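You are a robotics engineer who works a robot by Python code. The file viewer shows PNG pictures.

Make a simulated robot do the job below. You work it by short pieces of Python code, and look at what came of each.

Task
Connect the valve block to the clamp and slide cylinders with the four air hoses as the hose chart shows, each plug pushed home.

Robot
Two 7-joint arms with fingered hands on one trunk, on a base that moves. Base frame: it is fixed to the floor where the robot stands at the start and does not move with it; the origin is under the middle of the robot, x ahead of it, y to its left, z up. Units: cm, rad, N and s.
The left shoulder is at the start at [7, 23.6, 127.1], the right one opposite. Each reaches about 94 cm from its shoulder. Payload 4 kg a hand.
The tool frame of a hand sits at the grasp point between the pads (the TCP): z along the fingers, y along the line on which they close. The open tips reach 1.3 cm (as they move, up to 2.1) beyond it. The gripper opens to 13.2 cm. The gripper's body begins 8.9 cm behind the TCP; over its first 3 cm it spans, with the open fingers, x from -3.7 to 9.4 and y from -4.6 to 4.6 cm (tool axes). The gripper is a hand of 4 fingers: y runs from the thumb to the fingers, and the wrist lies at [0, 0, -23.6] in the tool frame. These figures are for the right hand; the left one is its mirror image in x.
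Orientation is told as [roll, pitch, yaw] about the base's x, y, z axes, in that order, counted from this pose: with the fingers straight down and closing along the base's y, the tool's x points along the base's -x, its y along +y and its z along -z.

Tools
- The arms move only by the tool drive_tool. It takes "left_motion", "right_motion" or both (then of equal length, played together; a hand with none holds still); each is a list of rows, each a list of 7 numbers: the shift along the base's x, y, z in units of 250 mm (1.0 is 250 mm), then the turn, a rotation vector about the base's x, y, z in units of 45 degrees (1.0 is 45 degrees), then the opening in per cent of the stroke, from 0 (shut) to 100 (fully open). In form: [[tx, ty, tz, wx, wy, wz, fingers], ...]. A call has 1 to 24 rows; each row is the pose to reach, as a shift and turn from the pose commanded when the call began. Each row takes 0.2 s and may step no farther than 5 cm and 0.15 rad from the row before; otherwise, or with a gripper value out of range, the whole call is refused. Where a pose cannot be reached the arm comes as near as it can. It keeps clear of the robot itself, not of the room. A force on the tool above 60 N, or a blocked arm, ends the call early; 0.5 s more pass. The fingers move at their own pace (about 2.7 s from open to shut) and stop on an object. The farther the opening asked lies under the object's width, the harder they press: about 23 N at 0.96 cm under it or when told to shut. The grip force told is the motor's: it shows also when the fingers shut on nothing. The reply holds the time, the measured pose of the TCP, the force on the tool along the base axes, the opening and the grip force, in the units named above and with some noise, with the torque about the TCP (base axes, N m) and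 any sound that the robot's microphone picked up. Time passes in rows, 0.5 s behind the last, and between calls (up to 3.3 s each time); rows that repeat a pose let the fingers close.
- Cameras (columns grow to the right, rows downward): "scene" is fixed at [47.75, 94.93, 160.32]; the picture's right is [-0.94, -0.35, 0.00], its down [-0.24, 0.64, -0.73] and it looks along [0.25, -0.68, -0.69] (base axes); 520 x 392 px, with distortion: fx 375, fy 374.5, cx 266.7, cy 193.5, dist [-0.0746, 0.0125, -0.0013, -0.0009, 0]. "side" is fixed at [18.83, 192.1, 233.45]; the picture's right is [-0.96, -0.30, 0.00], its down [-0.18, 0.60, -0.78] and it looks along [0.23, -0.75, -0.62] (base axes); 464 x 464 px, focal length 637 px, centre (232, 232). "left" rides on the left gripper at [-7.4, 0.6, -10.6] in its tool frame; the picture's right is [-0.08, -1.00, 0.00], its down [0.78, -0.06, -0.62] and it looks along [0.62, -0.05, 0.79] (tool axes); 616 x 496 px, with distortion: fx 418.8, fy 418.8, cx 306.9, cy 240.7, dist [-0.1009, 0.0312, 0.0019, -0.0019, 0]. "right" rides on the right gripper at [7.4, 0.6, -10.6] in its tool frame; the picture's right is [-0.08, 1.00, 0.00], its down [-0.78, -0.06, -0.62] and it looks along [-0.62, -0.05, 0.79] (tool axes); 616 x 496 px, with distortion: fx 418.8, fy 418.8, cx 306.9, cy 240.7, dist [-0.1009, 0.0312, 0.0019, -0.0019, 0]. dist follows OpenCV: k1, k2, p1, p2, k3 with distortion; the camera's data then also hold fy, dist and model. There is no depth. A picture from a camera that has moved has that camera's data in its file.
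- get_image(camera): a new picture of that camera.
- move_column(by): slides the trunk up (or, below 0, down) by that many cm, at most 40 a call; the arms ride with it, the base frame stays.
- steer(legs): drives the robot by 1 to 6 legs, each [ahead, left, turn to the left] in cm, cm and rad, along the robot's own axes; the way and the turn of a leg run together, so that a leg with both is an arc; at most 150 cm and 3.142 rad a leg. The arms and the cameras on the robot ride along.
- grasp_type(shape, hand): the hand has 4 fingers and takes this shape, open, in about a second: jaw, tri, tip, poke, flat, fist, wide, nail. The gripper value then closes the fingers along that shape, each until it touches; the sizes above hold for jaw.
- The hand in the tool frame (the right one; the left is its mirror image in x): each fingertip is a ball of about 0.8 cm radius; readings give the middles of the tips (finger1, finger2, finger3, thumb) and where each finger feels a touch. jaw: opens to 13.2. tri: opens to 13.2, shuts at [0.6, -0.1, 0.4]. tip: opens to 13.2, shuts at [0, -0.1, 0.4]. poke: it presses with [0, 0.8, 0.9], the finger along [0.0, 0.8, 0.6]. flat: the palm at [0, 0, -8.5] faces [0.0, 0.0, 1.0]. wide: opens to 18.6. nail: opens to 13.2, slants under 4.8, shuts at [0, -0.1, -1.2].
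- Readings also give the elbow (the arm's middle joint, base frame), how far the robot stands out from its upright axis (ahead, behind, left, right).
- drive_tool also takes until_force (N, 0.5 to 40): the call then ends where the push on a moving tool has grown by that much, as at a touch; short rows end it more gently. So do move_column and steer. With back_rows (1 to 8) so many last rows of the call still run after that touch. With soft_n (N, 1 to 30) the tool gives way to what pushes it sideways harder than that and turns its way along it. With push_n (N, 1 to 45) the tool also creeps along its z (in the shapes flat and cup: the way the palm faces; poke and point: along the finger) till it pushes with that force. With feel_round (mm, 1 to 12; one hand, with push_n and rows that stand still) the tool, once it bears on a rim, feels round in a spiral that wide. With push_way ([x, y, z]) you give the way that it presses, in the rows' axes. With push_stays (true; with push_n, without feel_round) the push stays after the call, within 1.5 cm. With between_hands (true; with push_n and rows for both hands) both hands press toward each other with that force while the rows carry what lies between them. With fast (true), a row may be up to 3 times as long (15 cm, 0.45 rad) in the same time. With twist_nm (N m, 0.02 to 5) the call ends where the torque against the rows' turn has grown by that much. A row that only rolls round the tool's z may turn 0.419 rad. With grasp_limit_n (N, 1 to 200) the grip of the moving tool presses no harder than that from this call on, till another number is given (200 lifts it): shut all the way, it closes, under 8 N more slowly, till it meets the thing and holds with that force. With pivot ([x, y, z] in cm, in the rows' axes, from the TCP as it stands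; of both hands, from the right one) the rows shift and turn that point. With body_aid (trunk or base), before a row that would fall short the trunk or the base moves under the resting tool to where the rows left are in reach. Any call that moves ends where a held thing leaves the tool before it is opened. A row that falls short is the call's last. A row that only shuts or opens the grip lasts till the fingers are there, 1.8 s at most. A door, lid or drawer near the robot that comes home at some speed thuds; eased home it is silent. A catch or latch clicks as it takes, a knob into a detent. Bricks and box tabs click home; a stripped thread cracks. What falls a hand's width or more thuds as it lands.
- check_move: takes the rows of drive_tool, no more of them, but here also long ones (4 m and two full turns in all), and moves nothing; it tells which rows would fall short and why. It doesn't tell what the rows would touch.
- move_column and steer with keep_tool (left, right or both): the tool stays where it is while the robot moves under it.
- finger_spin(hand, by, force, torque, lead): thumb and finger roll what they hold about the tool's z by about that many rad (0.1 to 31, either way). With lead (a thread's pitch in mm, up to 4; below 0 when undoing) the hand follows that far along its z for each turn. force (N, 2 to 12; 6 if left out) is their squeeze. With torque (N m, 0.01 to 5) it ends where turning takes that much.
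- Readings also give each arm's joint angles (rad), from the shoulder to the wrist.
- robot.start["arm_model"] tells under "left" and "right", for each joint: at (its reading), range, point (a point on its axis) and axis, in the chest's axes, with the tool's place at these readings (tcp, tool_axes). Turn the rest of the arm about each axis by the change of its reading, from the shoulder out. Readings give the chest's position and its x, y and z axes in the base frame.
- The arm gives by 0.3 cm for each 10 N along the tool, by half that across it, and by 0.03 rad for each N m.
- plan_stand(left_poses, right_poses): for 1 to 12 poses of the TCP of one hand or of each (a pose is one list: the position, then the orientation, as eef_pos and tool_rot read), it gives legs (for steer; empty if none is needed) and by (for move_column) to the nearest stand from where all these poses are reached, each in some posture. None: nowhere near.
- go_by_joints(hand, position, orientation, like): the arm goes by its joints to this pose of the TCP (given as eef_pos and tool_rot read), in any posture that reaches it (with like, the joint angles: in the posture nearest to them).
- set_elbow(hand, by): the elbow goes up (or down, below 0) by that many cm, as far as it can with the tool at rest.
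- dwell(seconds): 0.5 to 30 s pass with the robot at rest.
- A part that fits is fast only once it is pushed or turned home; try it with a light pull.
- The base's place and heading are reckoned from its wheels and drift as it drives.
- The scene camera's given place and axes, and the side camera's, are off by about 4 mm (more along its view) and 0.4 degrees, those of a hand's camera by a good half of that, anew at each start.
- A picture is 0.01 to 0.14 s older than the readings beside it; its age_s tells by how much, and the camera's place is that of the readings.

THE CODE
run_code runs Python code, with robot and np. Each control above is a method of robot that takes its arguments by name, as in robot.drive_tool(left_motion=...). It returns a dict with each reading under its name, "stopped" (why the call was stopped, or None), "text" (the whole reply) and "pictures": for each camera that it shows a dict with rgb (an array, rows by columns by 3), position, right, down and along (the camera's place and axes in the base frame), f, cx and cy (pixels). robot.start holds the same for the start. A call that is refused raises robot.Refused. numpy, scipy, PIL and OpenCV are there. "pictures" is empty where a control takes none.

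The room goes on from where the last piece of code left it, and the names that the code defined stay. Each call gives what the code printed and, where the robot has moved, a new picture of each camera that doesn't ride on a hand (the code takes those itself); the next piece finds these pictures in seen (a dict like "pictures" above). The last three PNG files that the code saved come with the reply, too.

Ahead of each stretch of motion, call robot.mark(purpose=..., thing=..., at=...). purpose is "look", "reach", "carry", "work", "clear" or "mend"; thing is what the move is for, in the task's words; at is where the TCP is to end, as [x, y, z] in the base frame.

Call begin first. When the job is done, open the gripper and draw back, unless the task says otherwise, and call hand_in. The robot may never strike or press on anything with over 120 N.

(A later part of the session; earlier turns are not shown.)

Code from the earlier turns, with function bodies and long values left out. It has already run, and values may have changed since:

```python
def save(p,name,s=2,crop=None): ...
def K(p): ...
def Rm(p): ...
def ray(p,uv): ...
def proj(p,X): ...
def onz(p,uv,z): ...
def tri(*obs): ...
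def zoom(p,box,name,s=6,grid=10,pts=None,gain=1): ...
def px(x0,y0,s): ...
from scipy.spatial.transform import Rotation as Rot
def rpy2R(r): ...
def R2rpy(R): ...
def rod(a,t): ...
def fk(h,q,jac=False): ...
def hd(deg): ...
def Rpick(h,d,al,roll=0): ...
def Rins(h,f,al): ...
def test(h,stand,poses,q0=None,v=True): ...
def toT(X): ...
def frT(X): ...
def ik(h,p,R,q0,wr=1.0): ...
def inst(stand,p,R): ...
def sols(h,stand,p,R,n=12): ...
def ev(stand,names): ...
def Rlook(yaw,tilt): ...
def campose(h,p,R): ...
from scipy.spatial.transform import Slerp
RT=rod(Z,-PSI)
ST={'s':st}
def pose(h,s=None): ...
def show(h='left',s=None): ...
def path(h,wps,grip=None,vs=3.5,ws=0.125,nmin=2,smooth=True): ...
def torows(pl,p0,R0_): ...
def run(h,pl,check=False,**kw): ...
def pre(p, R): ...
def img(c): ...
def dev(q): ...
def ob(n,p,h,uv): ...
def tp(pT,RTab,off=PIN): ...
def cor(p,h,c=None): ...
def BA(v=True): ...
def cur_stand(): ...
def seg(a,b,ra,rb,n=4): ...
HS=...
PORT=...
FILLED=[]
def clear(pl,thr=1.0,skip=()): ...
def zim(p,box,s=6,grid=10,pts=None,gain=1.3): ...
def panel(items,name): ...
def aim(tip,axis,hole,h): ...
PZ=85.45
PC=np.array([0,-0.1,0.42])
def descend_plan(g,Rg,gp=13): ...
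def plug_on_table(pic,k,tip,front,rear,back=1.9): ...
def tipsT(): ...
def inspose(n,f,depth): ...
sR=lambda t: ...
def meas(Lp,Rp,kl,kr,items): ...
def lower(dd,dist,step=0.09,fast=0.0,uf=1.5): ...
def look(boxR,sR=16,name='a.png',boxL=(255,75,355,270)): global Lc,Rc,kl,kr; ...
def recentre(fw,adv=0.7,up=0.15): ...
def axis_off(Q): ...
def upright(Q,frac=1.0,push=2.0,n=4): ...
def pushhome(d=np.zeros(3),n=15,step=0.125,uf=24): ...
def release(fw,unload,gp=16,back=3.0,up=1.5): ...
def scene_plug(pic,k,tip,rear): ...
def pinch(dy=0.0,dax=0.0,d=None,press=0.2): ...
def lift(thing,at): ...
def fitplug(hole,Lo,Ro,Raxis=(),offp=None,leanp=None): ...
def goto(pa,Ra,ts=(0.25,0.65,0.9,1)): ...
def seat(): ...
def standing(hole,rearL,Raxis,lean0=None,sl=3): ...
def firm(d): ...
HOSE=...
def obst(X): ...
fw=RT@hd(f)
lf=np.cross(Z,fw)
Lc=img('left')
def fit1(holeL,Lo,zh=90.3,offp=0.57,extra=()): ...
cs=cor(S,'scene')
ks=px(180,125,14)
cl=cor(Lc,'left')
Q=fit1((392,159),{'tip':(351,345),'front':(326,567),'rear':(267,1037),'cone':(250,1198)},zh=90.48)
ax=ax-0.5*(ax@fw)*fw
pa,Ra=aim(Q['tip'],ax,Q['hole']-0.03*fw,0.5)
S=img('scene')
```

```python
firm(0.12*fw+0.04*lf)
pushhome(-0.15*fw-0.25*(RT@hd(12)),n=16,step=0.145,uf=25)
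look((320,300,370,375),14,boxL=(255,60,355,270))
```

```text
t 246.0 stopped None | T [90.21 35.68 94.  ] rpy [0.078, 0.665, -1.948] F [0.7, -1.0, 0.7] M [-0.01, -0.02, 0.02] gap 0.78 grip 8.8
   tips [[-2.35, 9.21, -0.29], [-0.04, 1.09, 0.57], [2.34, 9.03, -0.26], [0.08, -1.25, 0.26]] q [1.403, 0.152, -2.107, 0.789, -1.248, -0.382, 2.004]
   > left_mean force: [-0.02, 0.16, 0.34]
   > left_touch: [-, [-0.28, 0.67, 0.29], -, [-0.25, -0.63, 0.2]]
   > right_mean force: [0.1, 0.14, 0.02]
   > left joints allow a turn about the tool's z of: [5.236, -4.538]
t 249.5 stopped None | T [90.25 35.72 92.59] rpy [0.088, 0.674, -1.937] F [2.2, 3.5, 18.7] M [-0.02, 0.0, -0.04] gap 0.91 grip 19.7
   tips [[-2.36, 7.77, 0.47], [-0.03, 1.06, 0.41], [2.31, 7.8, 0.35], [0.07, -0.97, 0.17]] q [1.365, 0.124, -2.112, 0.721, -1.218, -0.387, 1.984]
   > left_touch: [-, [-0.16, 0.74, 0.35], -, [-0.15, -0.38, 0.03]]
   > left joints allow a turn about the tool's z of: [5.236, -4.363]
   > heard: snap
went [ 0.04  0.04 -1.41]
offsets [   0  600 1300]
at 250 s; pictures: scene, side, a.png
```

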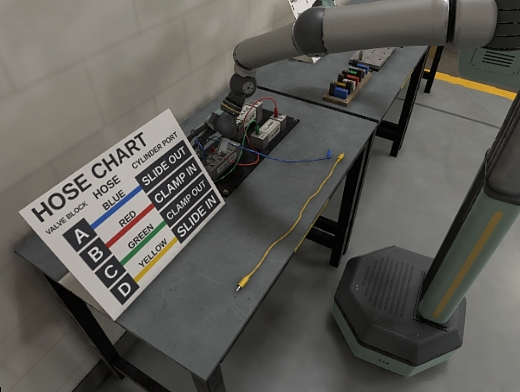

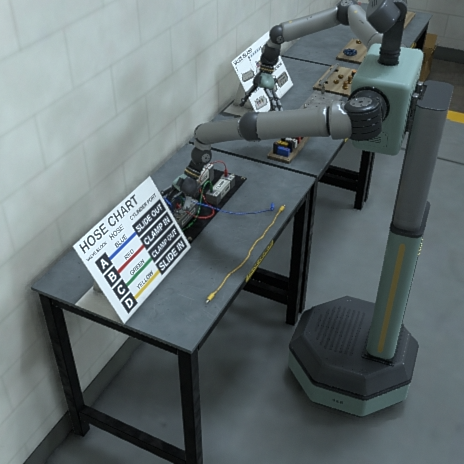

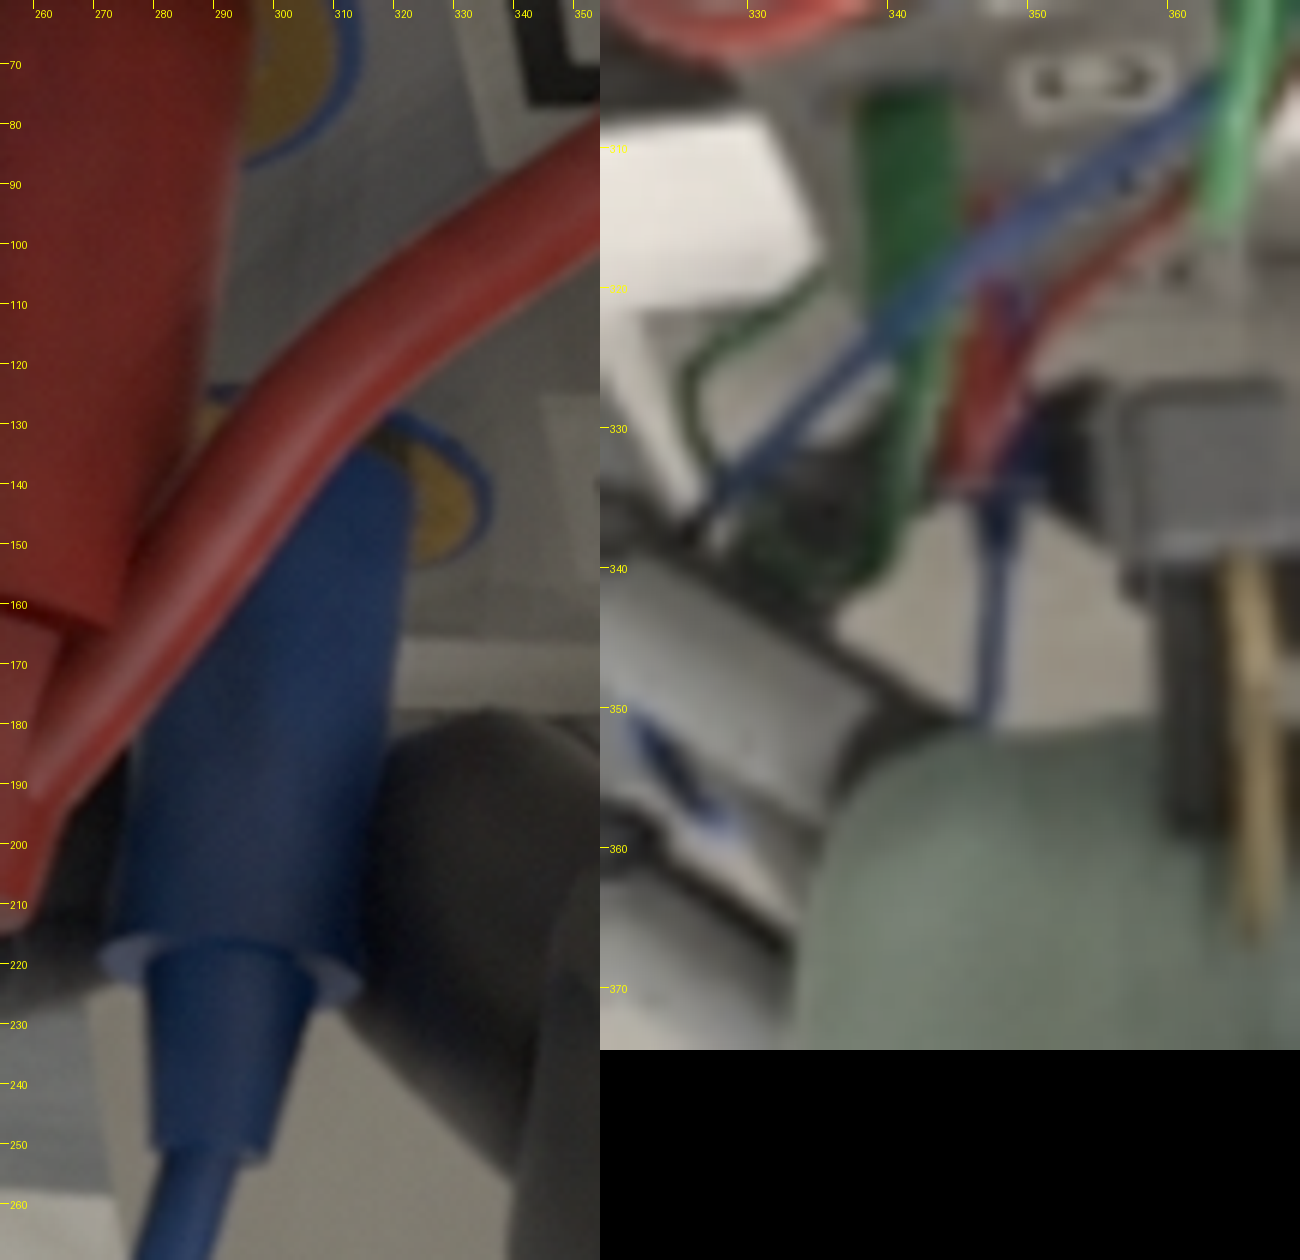

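```python
FILLED.append('A')
p,R=pose('left');robot.mark(purpose='clear',thing='blue plug pushed home in port A',at=(p-6*fw+[0,0,8]).tolist())
q=p+[0,0,1.0]
run('left',[(p+[0,0,0.6],R,0),(q,R,0),(q,R,16)]+[(q,R,16)]*3);show()
if ST['s']['left_finger_gap']<1.5: run('left',[(pose('left')[0],pose('left')[1],16)]*2)
p,R=pose('left')
pl=[(p-b*fw+[0,0,z]-s*lf*0,R,16) for b,z,s in ((0.1,0.7,0),(0.5,1.8,0),(1.5,3.1,0),(3,4.5,0),(4.8,5.8,0),(6,6.6,0))]
clear(pl,0.8,skip=[(a,b) for a in HS for b in HOSE])
run('left',pl,until_force=8);show()
Lc=img('left');zim(Lc,(0,0,616,496),2,grid=50).save('a.png')
S=img('scene');zim(S,(170,70,370,230),5).save('b.png')
Rc=img('right');zim(Rc,(280,130,616,430),3).save('c.png')
```

```text
t 251.5 stopped None | T [89.95 35.66 92.68] rpy [0.076, 0.666, -1.948] F [-0.1, -0.2, 0.9] M [0.0, -0.02, 0.01] gap 2.1 grip 0.0
   tips [[-2.27, 10.21, -1.18], [0.06, 1.88, 0.48], [2.31, 10.17, -1.15], [0.03, -2.03, 0.36]] q [1.374, 0.141, -2.103, 0.761, -1.232, -0.393, 1.997]
   > left_mean force: [0.17, -0.25, 0.04]
   > right_mean force: [0.06, -0.09, -0.05]
   > left joints allow a turn about the tool's z of: [5.236, -4.363]
clearance< 0.8 {('finger', 'plugA'): (-1.05, 0), ('thumb', 'plugA'): (0.56, 0)}
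t 255.7 stopped None | T [88.74 29.75 99.26] rpy [0.076, 0.666, -1.948] F [-0.4, 0.2, 0.3] M [-0.02, -0.01, -0.01] gap 2.14 grip 0.1
   tips [[-2.27, 10.21, -1.18], [0.06, 1.88, 0.48], [2.31, 10.17, -1.15], [0.03, -2.03, 0.36]] q [1.511, 0.115, -2.082, 0.981, -1.421, -0.361, 2.197]
   > left joints allow a turn about the tool's z of: [5.411, -0.873]
at 256 s; pictures: scene, side, a.png, b.png, c.png
```

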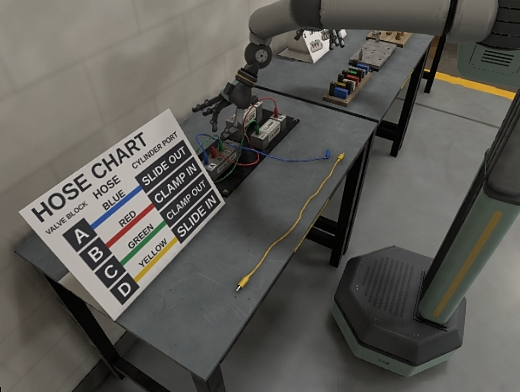

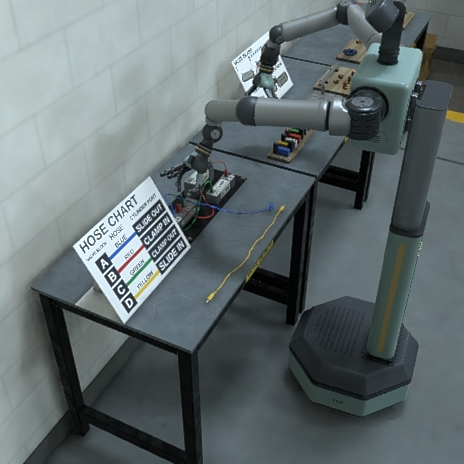

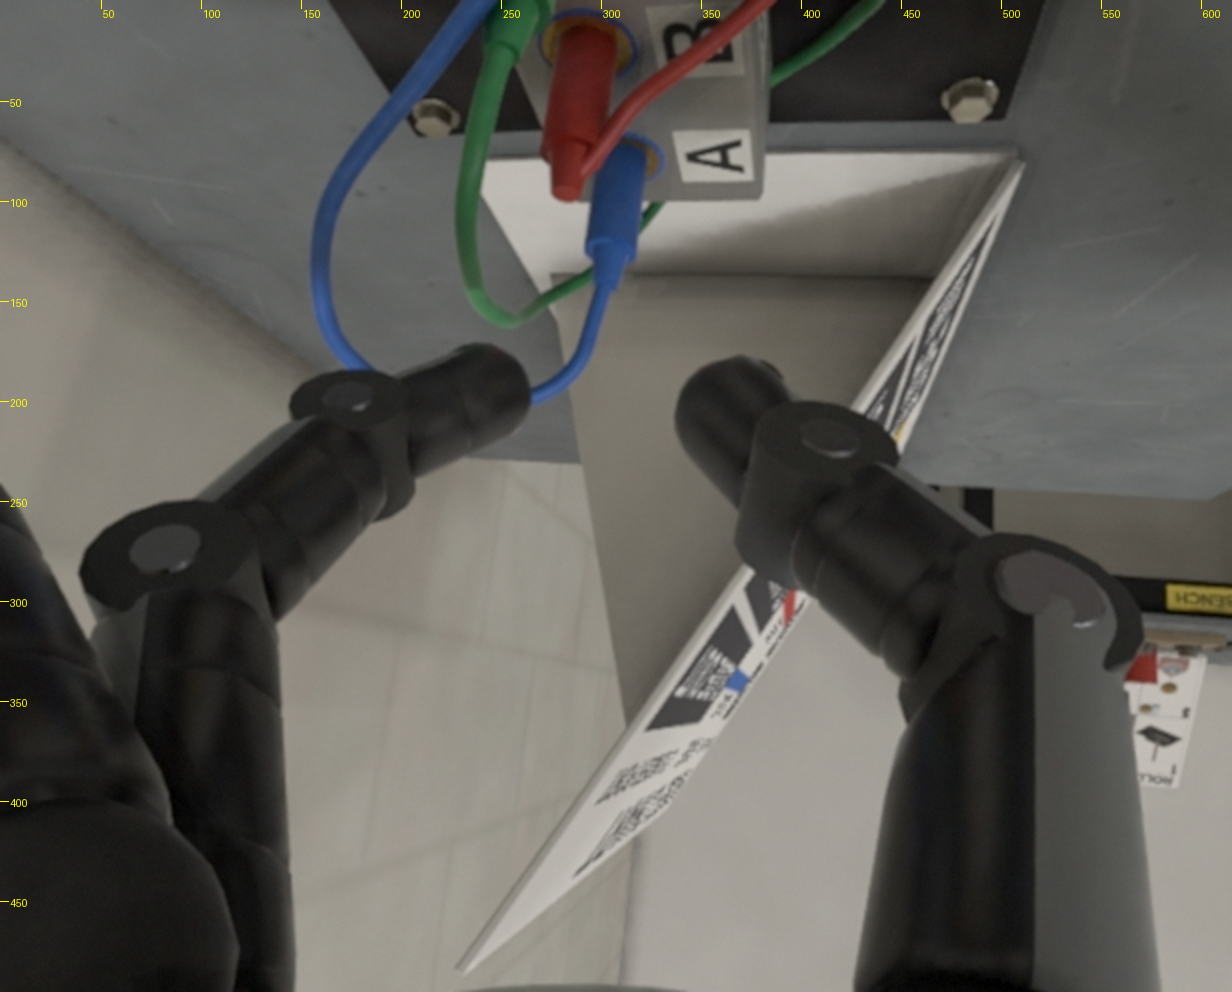

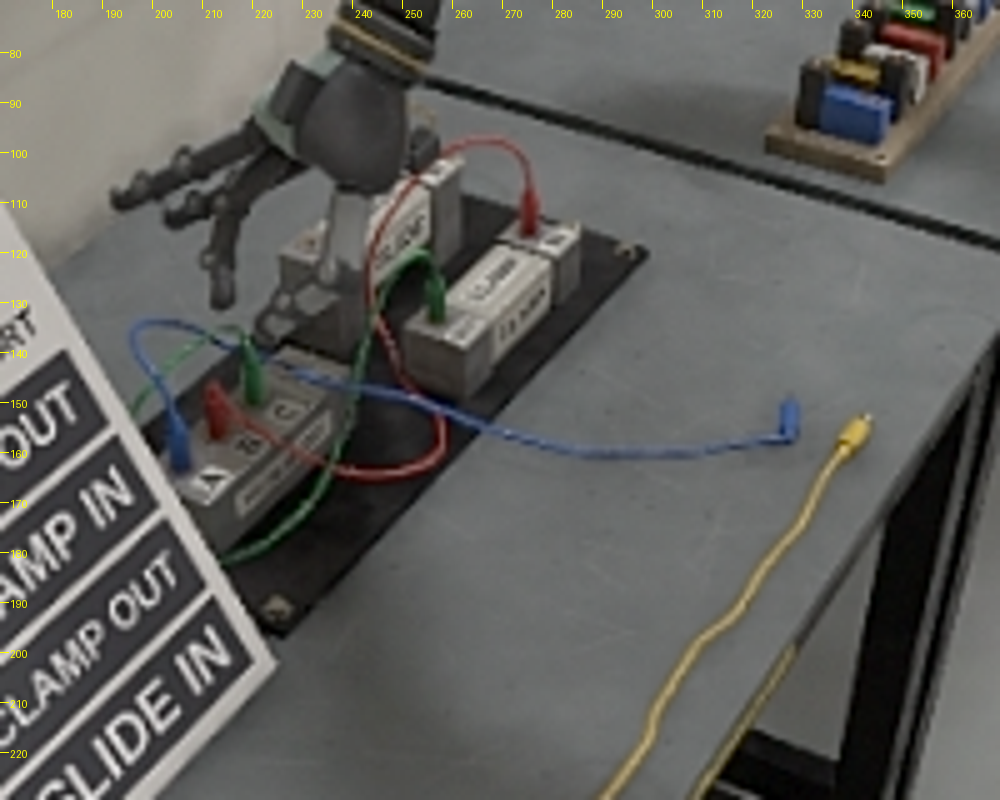

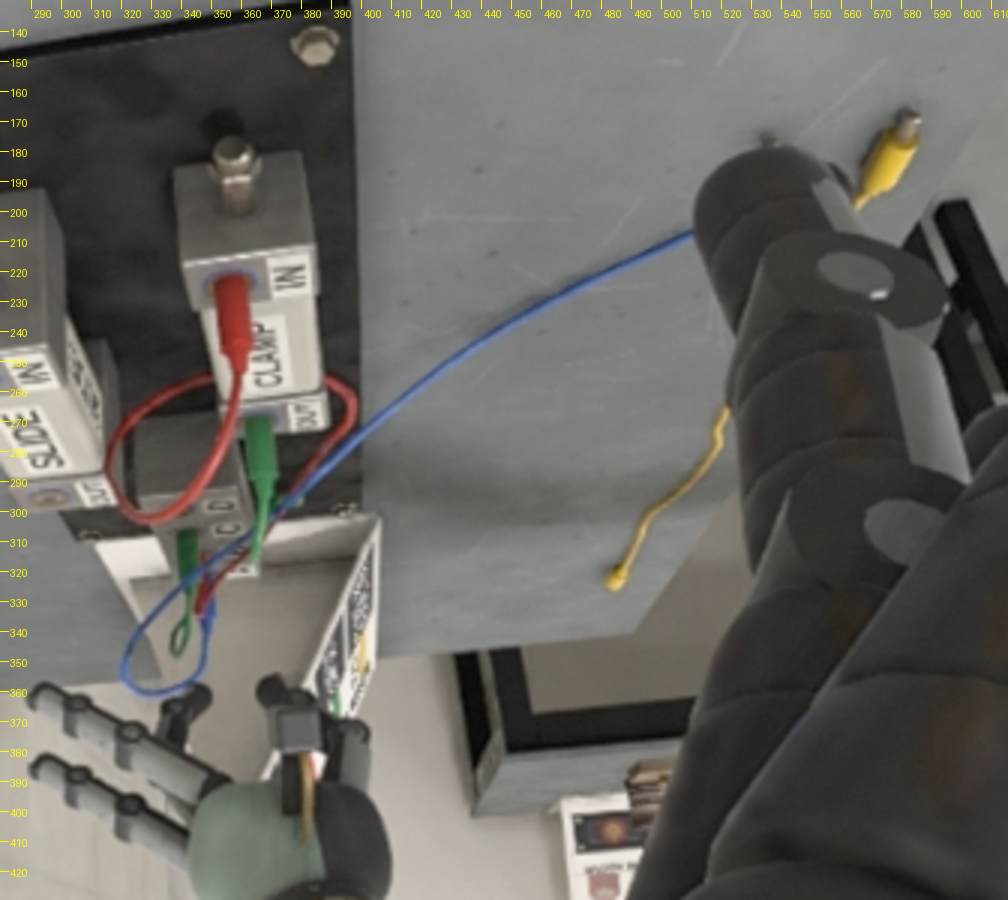

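```python
Sd=img('side')
panel([(S,(310,138,350,178),15),(Sd,(256,190,296,230),15)],'a.png')
panel([(S,(215,115,275,175),10),(Rc,(520,155,600,215),10)],'b.png')
```

```text
offsets [   0  600 1200]
offsets [   0  600 1400]
at 256 s; pictures: a.png, b.png
```

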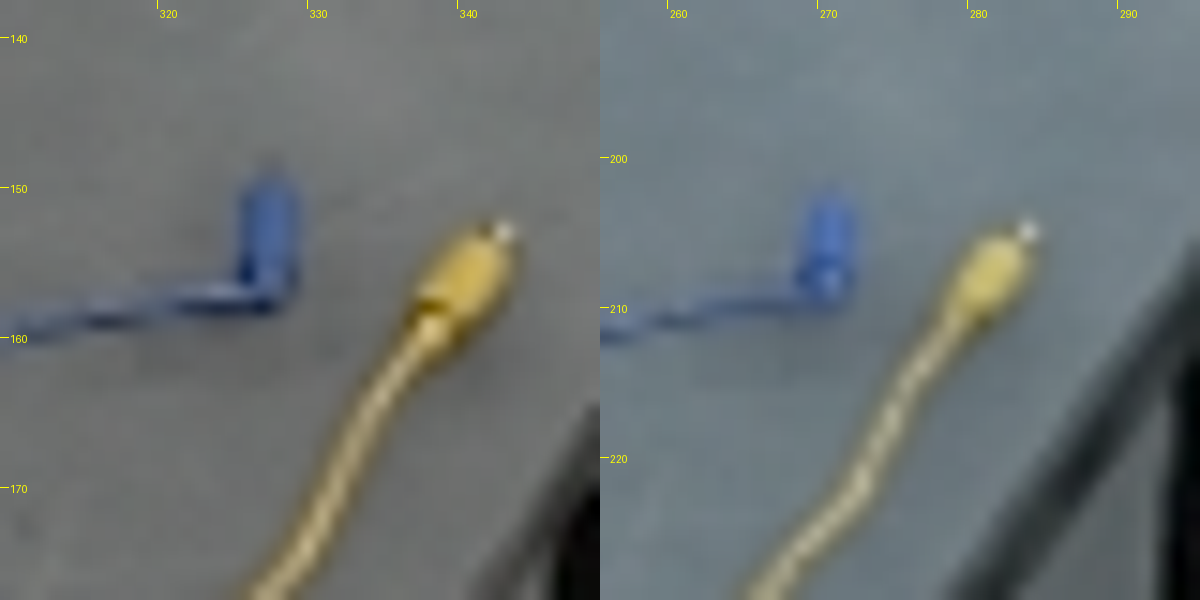

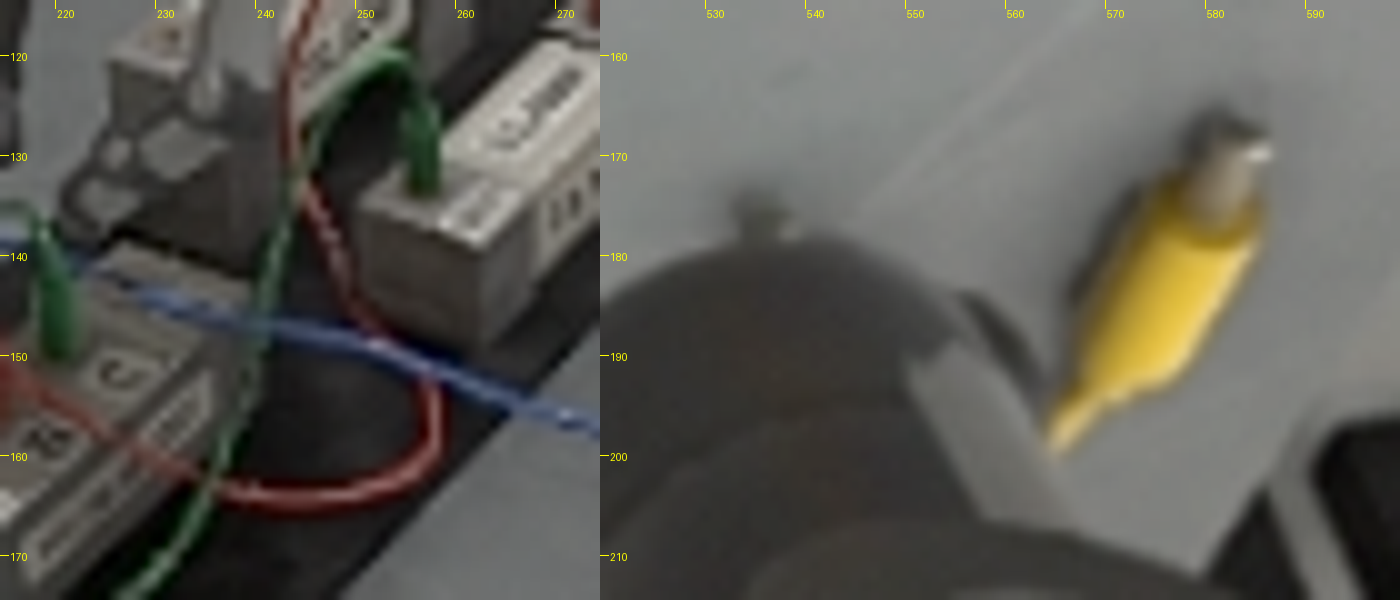

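```python
g,d=scene_plug(S,px(310,138,15),(273,162),(267,275))
gy,dy_=scene_plug(S,px(310,138,15),(512,222),(442,312))
cr=cor(Rc,'right');kr=px(520-60,155,10)
print('blue tip',toT(onz(cr,kr(760,210),PZ)),'yellow tip',toT(onz(cr,kr(1233,143),PZ)),'y rear',toT(onz(cr,kr(1128,352),PZ)))
HOSE['bluehose']=np.array([[90.6,35.5,94.5],[91,35.3,97],[93,34,98.5],[95,31,96.5],[93.5,27,94],[88,23.5,93],[80,19,89],[70,13,85.5]])
for a in (-56,-66,-76):
    Rg=Rpick('left',hd(a),52,2);print(a,end=' ');clear([tp(g,Rg,PC)+(0,),tp(g+[0,0,3],Rg,PC)+(0,)],2)
for f in (-45,-35,-25,-15,-5,5):
    for n in ('SO','SI'):
        print(n,f,end=' ');clear([inspose(n,f,1.3)+(0,),inspose(n,f,0.3)+(0,),inspose(n,f,-1.3)+(0,)],1.0)
```

```text
[64.36  4.8  85.45] [62.87  8.63 85.45] -68.7 [63.16  7.88 86.1 ]
[58.94  4.25 85.45] [59.09  7.98 85.45] -92.2 [59.07  7.55 86.1 ]
blue tip [64.53  4.18 85.45] yellow tip [59.13  4.06 85.45] y rear [58.9   8.32 85.45]
-56 clearance< 2 {('finger', 'table'): (0.39, 0), ('thumb', 'table'): (0.27, 0), ('idleN', 'table'): (-0.65, 0), ('idleN', 'bluehose'): (0.68, 0)}
-66 clearance< 2 {('finger', 'table'): (0.39, 0), ('thumb', 'table'): (0.27, 0), ('idleN', 'table'): (-0.65, 0), ('idleN', 'bluehose'): (-0.23, 0)}
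-76 clearance< 2 {('finger', 'table'): (0.39, 0), ('thumb', 'table'): (0.27, 0), ('idleN', 'table'): (-0.65, 0), ('idleN', 'bluehose'): (-0.19, 0)}
SO -45 clearance< 1.0 {('idleC', 'greenhose'): (0.67, 1), ('idleN', 'redhose'): (-0.55, 0)}
SI -45 clearance< 1.0 {('idleC', 'redhose'): (0.28, 1)}
SO -35 clearance< 1.0 {('cam', 'greenhose'): (0.29, 0), ('idleN', 'redhose'): (0.5, 1), ('idleC', 'redhose'): (0.59, 2)}
SI -35 clearance< 1.0 {('idleC', 'redhose'): (0.98, 0)}
SO -25 clearance< 1.0 {('cam', 'greenhose'): (-0.19, 0), ('idleC', 'redhose'): (-0.21, 2)}
SI -25 clearance< 1.0 {}
SO -15 clearance< 1.0 {('cam', 'greenhose'): (0.62, 0), ('idleC', 'redhose'): (-0.65, 0)}
SI -15 clearance< 1.0 {}
SO -5 clearance< 1.0 {('idleC', 'slide'): (0.6, 0), ('idleC', 'redhose'): (-0.67, 1)}
SI -5 clearance< 1.0 {}
SO 5 clearance< 1.0 {('idleC', 'slide'): (0.6, 0), ('idleC', 'redhose'): (0.07, 1)}
SI 5 clearance< 1.0 {}
at 256 s; pictures: none, as the robot has not moved
```

```python
def trace(pic,box,col):
    a=pic['rgb'].astype(float);x0,y0,x1,y1=box;out=[]
    for x in range(x0,x1,2):
        s=a[y0:y1,x];w=(s[:,2]-s[:,0]) if col=='b' else (s[:,0]+s[:,1])/2-s[:,2]
        i=w.argmax()
        if w[i]>18 and 1<i<len(w)-2:
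            ww=np.clip(w[i-2:i+3]-8,0,None);out.append((x,y0+i+(ww@np.arange(-2,3))/ww.sum()))
    return np.array(out)
ts=trace(S,(228,138,324,166),'b');tr=trace(Rc,(345,200,512,325),'b')
cs,cr=cor(S,'scene'),cor(Rc,'right');D=np.vstack([np.linspace(tr[i],tr[i+1],6) for i in range(len(tr)-1)])
H=[]
for uv in ts[::3]:
    best=min((np.linalg.norm(D-proj(cr,onz(cs,uv,z)),axis=1).min(),z) for z in np.arange(84.5,96,0.1))
    X=toT(onz(cs,uv,best[1]));H.append(X);print(uv.round(1),round(best[0],1),X,toT(onz(cs,uv,85.1)))
for a in (-58,-63,-68,-73,-78):
    p,R=tp([63.3,7.4,86.1],Rpick('left',hd(a),52,2),PC);print(a,toT(p+R@[2.3,10.2,-1.2]),toT(p+R@[2.3,9.1,-0.3]))
```

```text
[230.  144.3] 0.2 [88.3  26.16 92.1 ] [94.17 18.39 85.1 ]
[236.  146.3] 0.4 [86.69 25.34 91.4 ] [91.78 18.34 85.1 ]
[244.  147.6] 0.4 [84.79 23.81 90.6 ] [89.04 17.65 85.1 ]
[250.  148.9] 0.4 [83.33 22.7  89.9 ] [86.9 17.3 85.1]
[256.  150.8] 0.2 [81.79 21.7  89.1 ] [84.64 17.19 85.1 ]
[262.  153.2] 0.5 [80.12 20.86 88.2 ] [82.23 17.38 85.1 ]
[268.  155.4] 0.5 [78.5  19.91 87.3 ] [79.93 17.44 85.1 ]
[274. 157.] 0.4 [76.83 19.01 86.7 ] [77.82 17.21 85.1 ]
[280.  158.6] 0.5 [75.14 18.12 86.1 ] [75.74 16.99 85.1 ]
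[286.  159.7] 0.2 [73.49 17.15 85.6 ] [73.77 16.58 85.1 ]
[292. 160.] 0.3 [71.91 16.01 85.3 ] [72.02 15.78 85.1 ]
[298. 160.] 0.4 [70.31 14.92 85.2 ] [70.36 14.81 85.1 ]
[304.  159.9] 0.3 [68.69 13.84 85.1 ] [68.69 13.84 85.1 ]
[310.  159.6] 0.3 [67.13 12.63 85.  ] [67.09 12.75 85.1 ]
[316.  158.3] 1.0 [65.63 11.32 85.2 ] [65.68 11.2  85.1 ]
[322.  157.6] 16.6 [64.02 10.25 85.4 ] [64.15  9.88 85.1 ]
-58 [70.63 15.15 85.64] [70.09 13.98 85.05]
-63 [71.27 14.49 85.64] [70.63 13.36 85.05]
-68 [71.86 13.76 85.64] [71.13 12.7  85.05]
-73 [72.38 12.99 85.64] [71.56 12.   85.05]
-78 [72.84 12.18 85.64] [71.93 11.26 85.05]
at 256 s; pictures: none, as the robot has not moved
```

```python
HOSE['bluehose']=np.vstack([[[90.6,35.5,94.5],[91,35.3,97],[93,34,98.5],[95,31,96.5],[92.5,28,93.5]],np.array(H)])
g=np.array([63.3,7.4,86.1]);d=hd(-68)
Rg=Rpick('left',d,52,2);ph,Rh=tp(g+[0,0,3.3],Rg,PC)
p0,R0=pose('left');sl=Slerp([0,1],Rot.from_matrix([R0,Rh]))
pl=path('left',[(frT([84,27,102.5]),sR(0.12)),(frT([72,18,101]),sR(0.55)),(frT([64.5,10,94.5]),sR(0.92)),(ph,Rh)],grip=14,vs=3.4,ws=0.125)
print(len(pl));clear(pl,1.5);r=run('left',pl+descend_plan(g,Rg)[4:5],check=True)
```

```text
16
clearance< 1.5 {}
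every row is in reach
left fingertips at the last pose, as now bent (base frame): [[73.4, -1.1, 89.5], [65.4, -2.8, 86.4], [72.9, 1.7, 85.9], [61.5, -3.6, 86.3]]
at 256 s; pictures: scene, side
```

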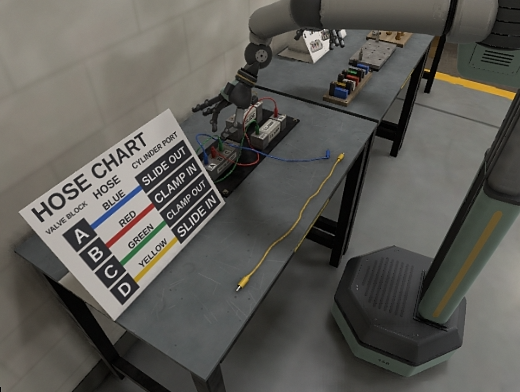

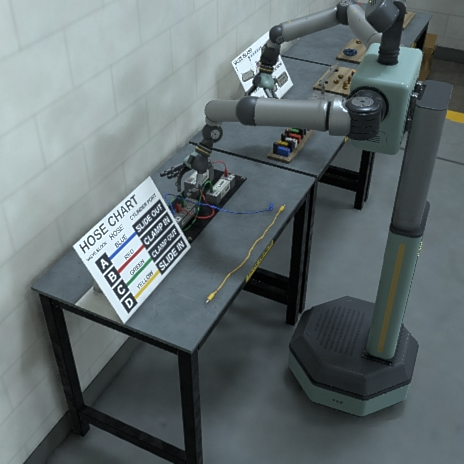

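```python
robot.mark(purpose='reach',thing='blue hose, second plug',at=tp(g,Rg,PC)[0].tolist())
run('left',pl);show();tipsT()
Lp=img('left');zim(Lp,(250,140,370,300),6).save('a.png');zim(Lp,(0,0,616,496),2,grid=50).save('b.png')
```

```text
t 259.9 stopped None | T [63.2   7.62 89.72] rpy [0.052, -0.907, -1.389] F [0.4, 0.0, 0.2] M [0.01, 0.0, 0.01] gap 1.88 grip 0.1
   tips [[-2.37, 10.22, -1.2], [-0.02, 1.7, 0.54], [2.32, 9.9, -0.88], [0.02, -1.87, 0.3]] q [0.96, 0.93, -1.955, 1.937, 0.0, -0.093, 2.365]
   > left joints allow a turn about the tool's z of: [5.585, -0.698]
[[72.77, 10.98, 92.65], [64.95, 7.86, 89.46], [71.59, 13.34, 88.75], [61.56, 6.7, 89.46]]
at 260 s; pictures: scene, side, a.png, b.png
```

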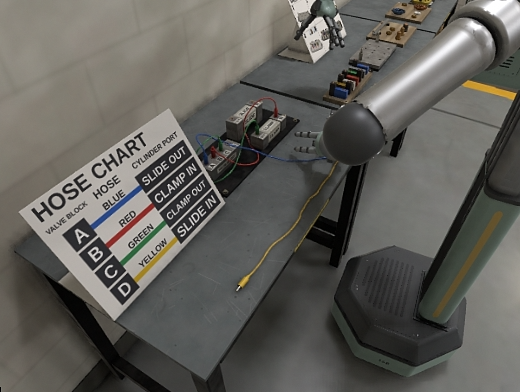

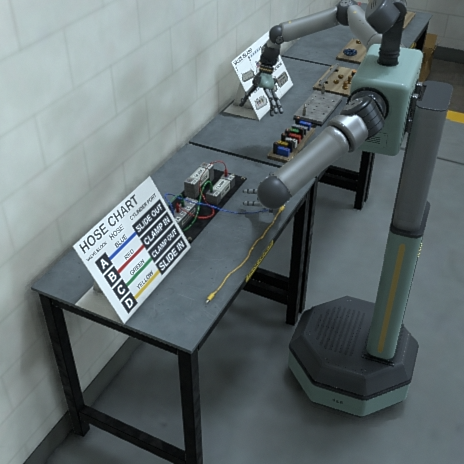

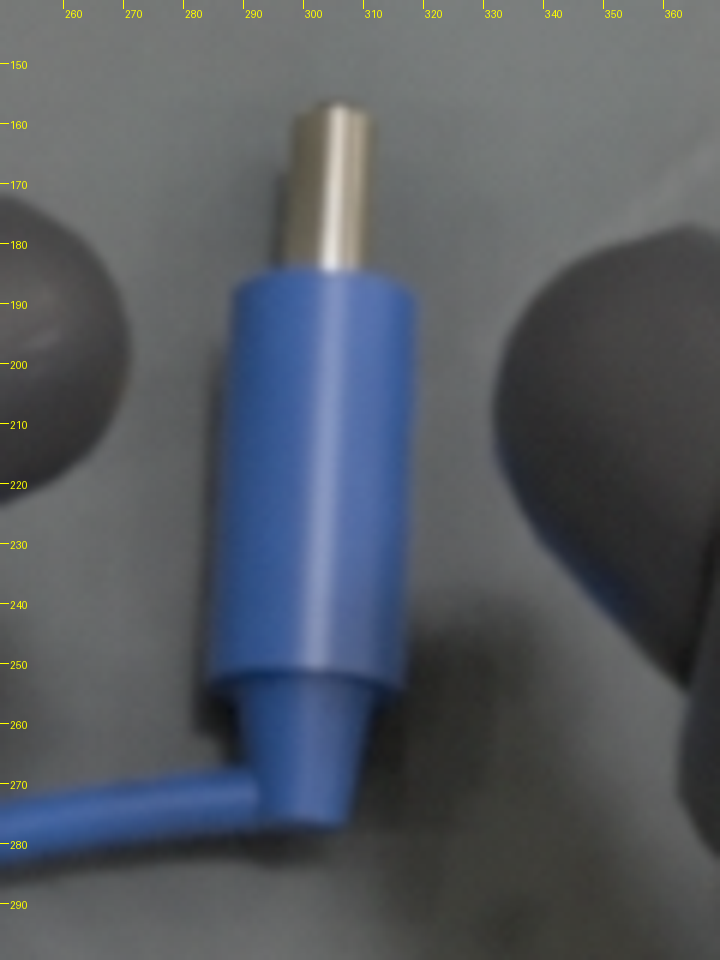

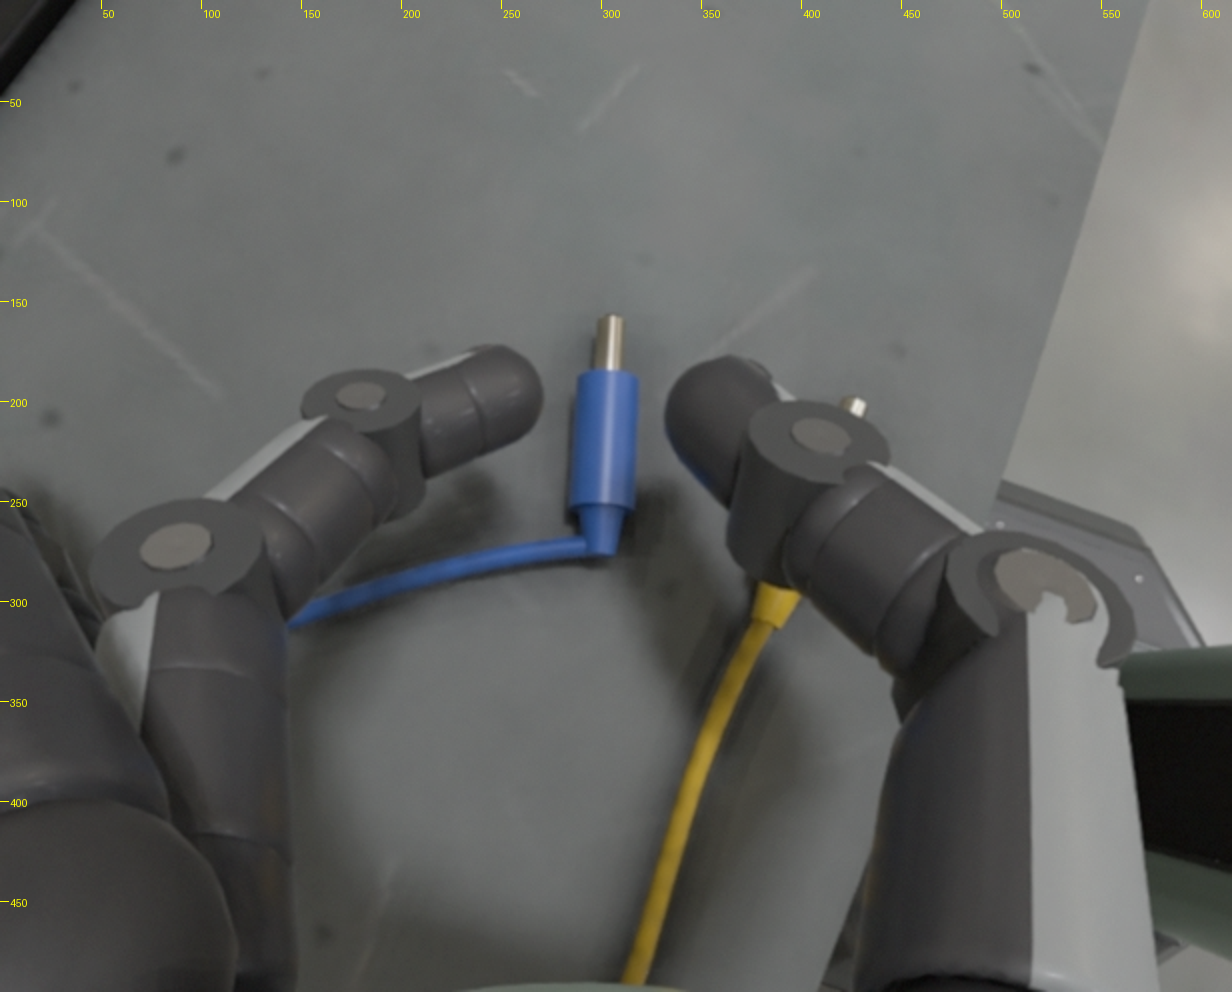

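```python
g,d=plug_on_table(Lp,px(250,140,6),(336,108),(325,286),(307,688),back=2.0)
c=cor(Lp,'left');p,R=pose('left');k2=px(0,0,2)
yt,yc=toT(onz(c,k2(856,402),PZ)),toT(onz(c,k2(767,624),PZ));print('yellow tip',yt,'cone',yc,np.linalg.norm(yt-yc))
print('hose',[toT(onz(c,k2(*q),85.2)) for q in [(450,568),(300,616)]])
def onx(uv,x):
    o=np.array(c['position']);X=onz(c,uv,85);o_=R.T@(o-p);v=R.T@(X-o);return o_+v*(x-o_[0])/v[0]
for x in (-0.9,-1.1):
    a,b,e=onx(k2(821,436),x),onx(k2(749,432),x),onx(k2(889,448),x);print('knuckle',a,'r',np.linalg.norm(b-e)/2,'low face left edge',onx(k2(727,520),-x),'low bottom',onx(k2(790,588),-x))
Rg=Rpick('left',d,52,2);g2=g-0.15*np.r_[Rg[:2,1],0];pg,Rb=tp(g2-[0,0,0.1],Rg,PC)
kc=onx(k2(821,436),-1.0)+[0,0.1,0]
th=np.linspace(0,2*np.pi,72);pts=np.array([toT(pg+Rb@np.array([x,kc[1]+0.95*np.cos(t),kc[2]+0.95*np.sin(t)])) for t in th for x in (1.0,0.5,0)])
ax=(yt-yc)/np.linalg.norm(yt-yc);v=pts-yc;s=v@ax;dist=np.linalg.norm(v-s[:,None]*ax,axis=1);print('min dist to yellow axis',dist.min(),s[dist.argmin()],pts[dist.argmin()],'lowest',pts[pts[:,2].argmin()])
```

```text
tip [64.43  4.16 85.45] front [63.94  5.4  85.45] rear [62.86  8.   85.45] len 4.15 ang -67.8 g [63.16  7.28 86.1 ]
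yellow tip [59.07  3.71 85.45] cone [59.04  8.7  85.45] 4.985061646808989
hose [array([65.09, 10.28, 85.2 ]), array([67.3 , 12.36, 85.2 ])]
knuckle [-0.9 -2.9 -1.5] r 0.9188318081507583 low face left edge [ 0.9  -1.98 -1.16] low bottom [ 0.9  -2.69 -2.5 ]
knuckle [-1.1 -2.8 -1.8] r 0.8880164660471889 low face left edge [ 1.1  -2.04 -0.92] low bottom [ 1.1  -2.77 -2.29]
min dist to yellow axis 0.5628674797711584 1.1369394499817314 [59.26  7.56 85.97] lowest [59.98  7.6  85.81]
at 260 s; pictures: none, as the robot has not moved
```

```python
g2=g-0.05*np.r_[Rg[:2,1],0]
run('left',descend_plan(g2,Rg),until_force=5);show();tipsT()
Lp=img('left');zim(Lp,(200,100,480,330),4).save('a.png')
```

```text
t 262.9 stopped stopped in row 11 (left hand): the force on the tool changed by as much as was asked; the commanded pose now lies on the row's line, as far along as the tool got | T [63.2   7.84 86.47] rpy [0.068, -0.909, -1.403] F [0.7, 0.2, 1.0] M [0.07, -0.14, 0.05] gap 1.82 grip 0.1
   tips [[-2.37, 10.22, -1.2], [-0.02, 1.7, 0.54], [2.41, 10.07, -1.05], [-0.03, -1.79, 0.29]] q [0.897, 0.885, -1.95, 1.841, 0.044, -0.054, 2.323]
   > left_touch: [-, -, [2.82, 9.99, -0.62], -]
   > left joints allow a turn about the tool's z of: [5.585, -0.698]
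   > stopped in row 11 (left hand): the force on the tool changed by as much as was asked; the commanded pose now lies on the row's line, as far along as the tool got
[[72.75, 11.18, 89.5], [64.95, 8.08, 86.23], [71.7, 13.8, 85.63], [61.65, 6.94, 86.24]]
at 263 s; pictures: scene, side, a.png
```

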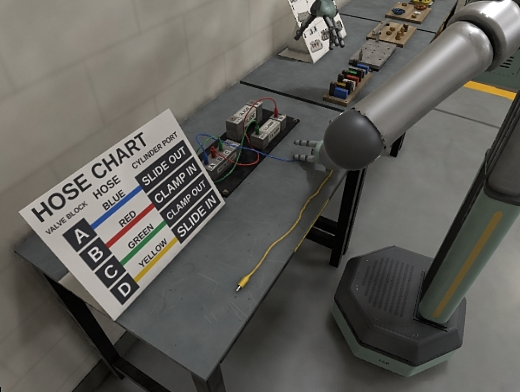

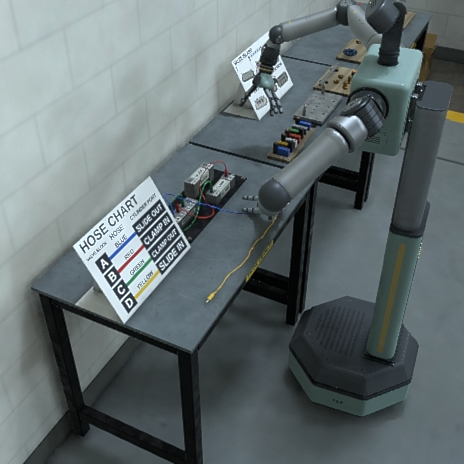

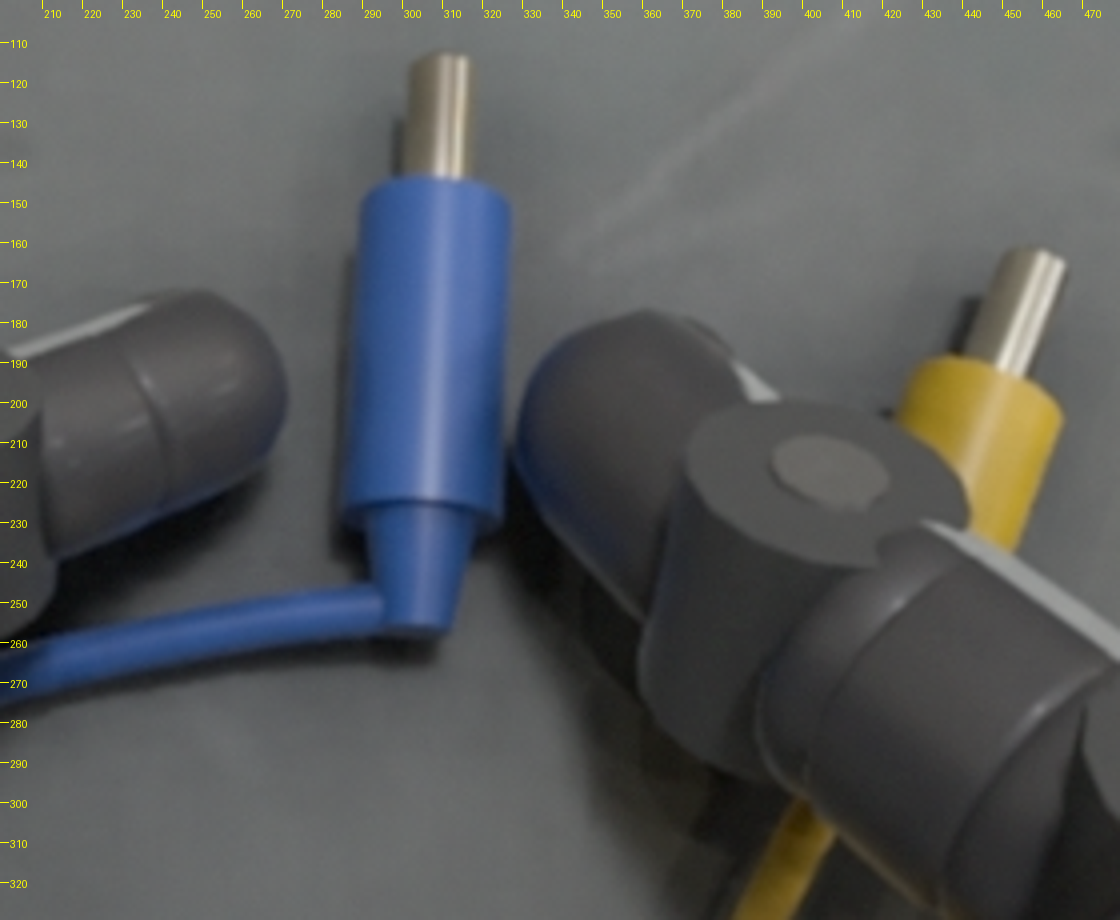

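```python
p0,R0=pose('left');y=R0[:,1].copy();y[2]=0
sh=-0.1*y+frT(0.13*d);R1=RT@Rpick('left',d,52,2.6);pd=p0+sh+[0,0,-0.45]
run('left',[(p0+sh,R1,13),(pd,R1,13)]+[(pd,R1,0)]*3,grasp_limit_n=5);show();tipsT()
Lp=img('left');zim(Lp,(200,100,420,300),5).save('a.png')
```

```text
t 265.1 stopped None | T [63.02  7.52 86.41] rpy [0.073, -0.916, -1.408] F [-0.6, 2.6, 11.1] M [0.11, -0.16, 0.02] gap 0.55 grip 5.2
   tips [[-2.29, 9.3, -0.42], [-0.01, 0.99, 0.48], [2.41, 10.07, -1.05], [0.0, -1.44, 0.45]] q [0.888, 0.88, -1.946, 1.836, 0.051, -0.051, 2.32]
   > left_mean force: [-2.19, 1.46, 11.02]
   > left_touch: [-, [0.18, 0.53, 0.66], [2.82, 10.01, -0.57], [0.41, -1.3, 1.21]]
   > right_mean force: [-0.13, 0.35, -0.29]
   > left joints allow a turn about the tool's z of: [5.585, -0.698]
[[71.94, 10.0, 88.89], [64.1, 7.53, 86.17], [71.53, 13.46, 85.58], [61.84, 6.65, 86.07]]
at 265 s; pictures: scene, side, a.png
```

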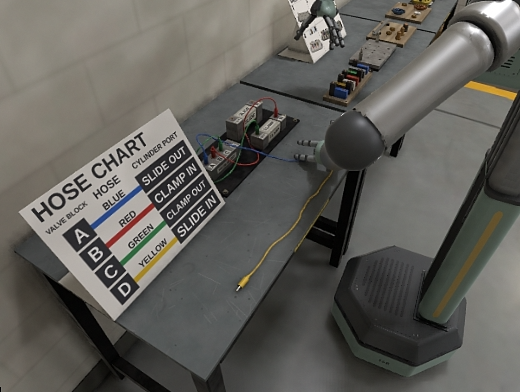

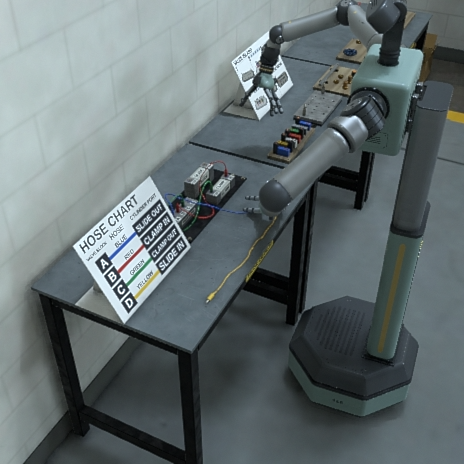

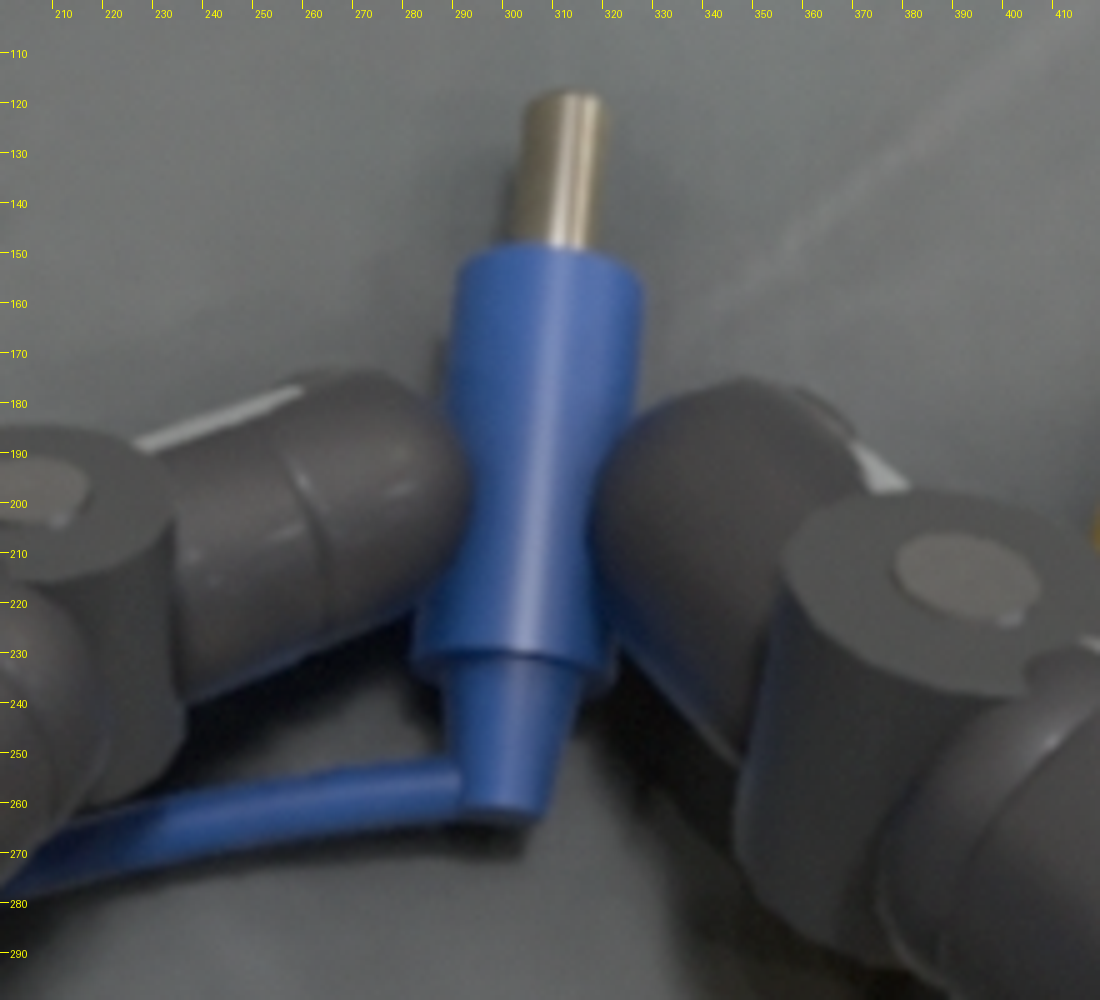

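```python
lift('blue hose plug to SLIDE OUT',PORT['SO']+[0,0,3.5])
Lp=img('left');zim(Lp,(200,100,420,300),5).save('a.png')
```

```text
t 266.8 stopped None | T [62.78  7.45 88.55] rpy [0.064, -0.906, -1.398] F [0.2, -0.5, -0.6] M [0.02, 0.01, 0.01] gap 0.52 grip 3.3
   tips [[-2.34, 9.42, -0.47], [-0.1, 1.08, 0.57], [2.32, 9.28, -0.44], [0.0, -1.44, 0.45]] q [0.915, 0.915, -1.93, 1.911, 0.009, -0.096, 2.335]
   > left_touch: [-, [0.26, 0.53, 0.67], -, [0.23, -0.67, 0.59]]
   > left joints allow a turn about the tool's z of: [5.585, -0.698]
at 267 s; pictures: scene, side, a.png
```

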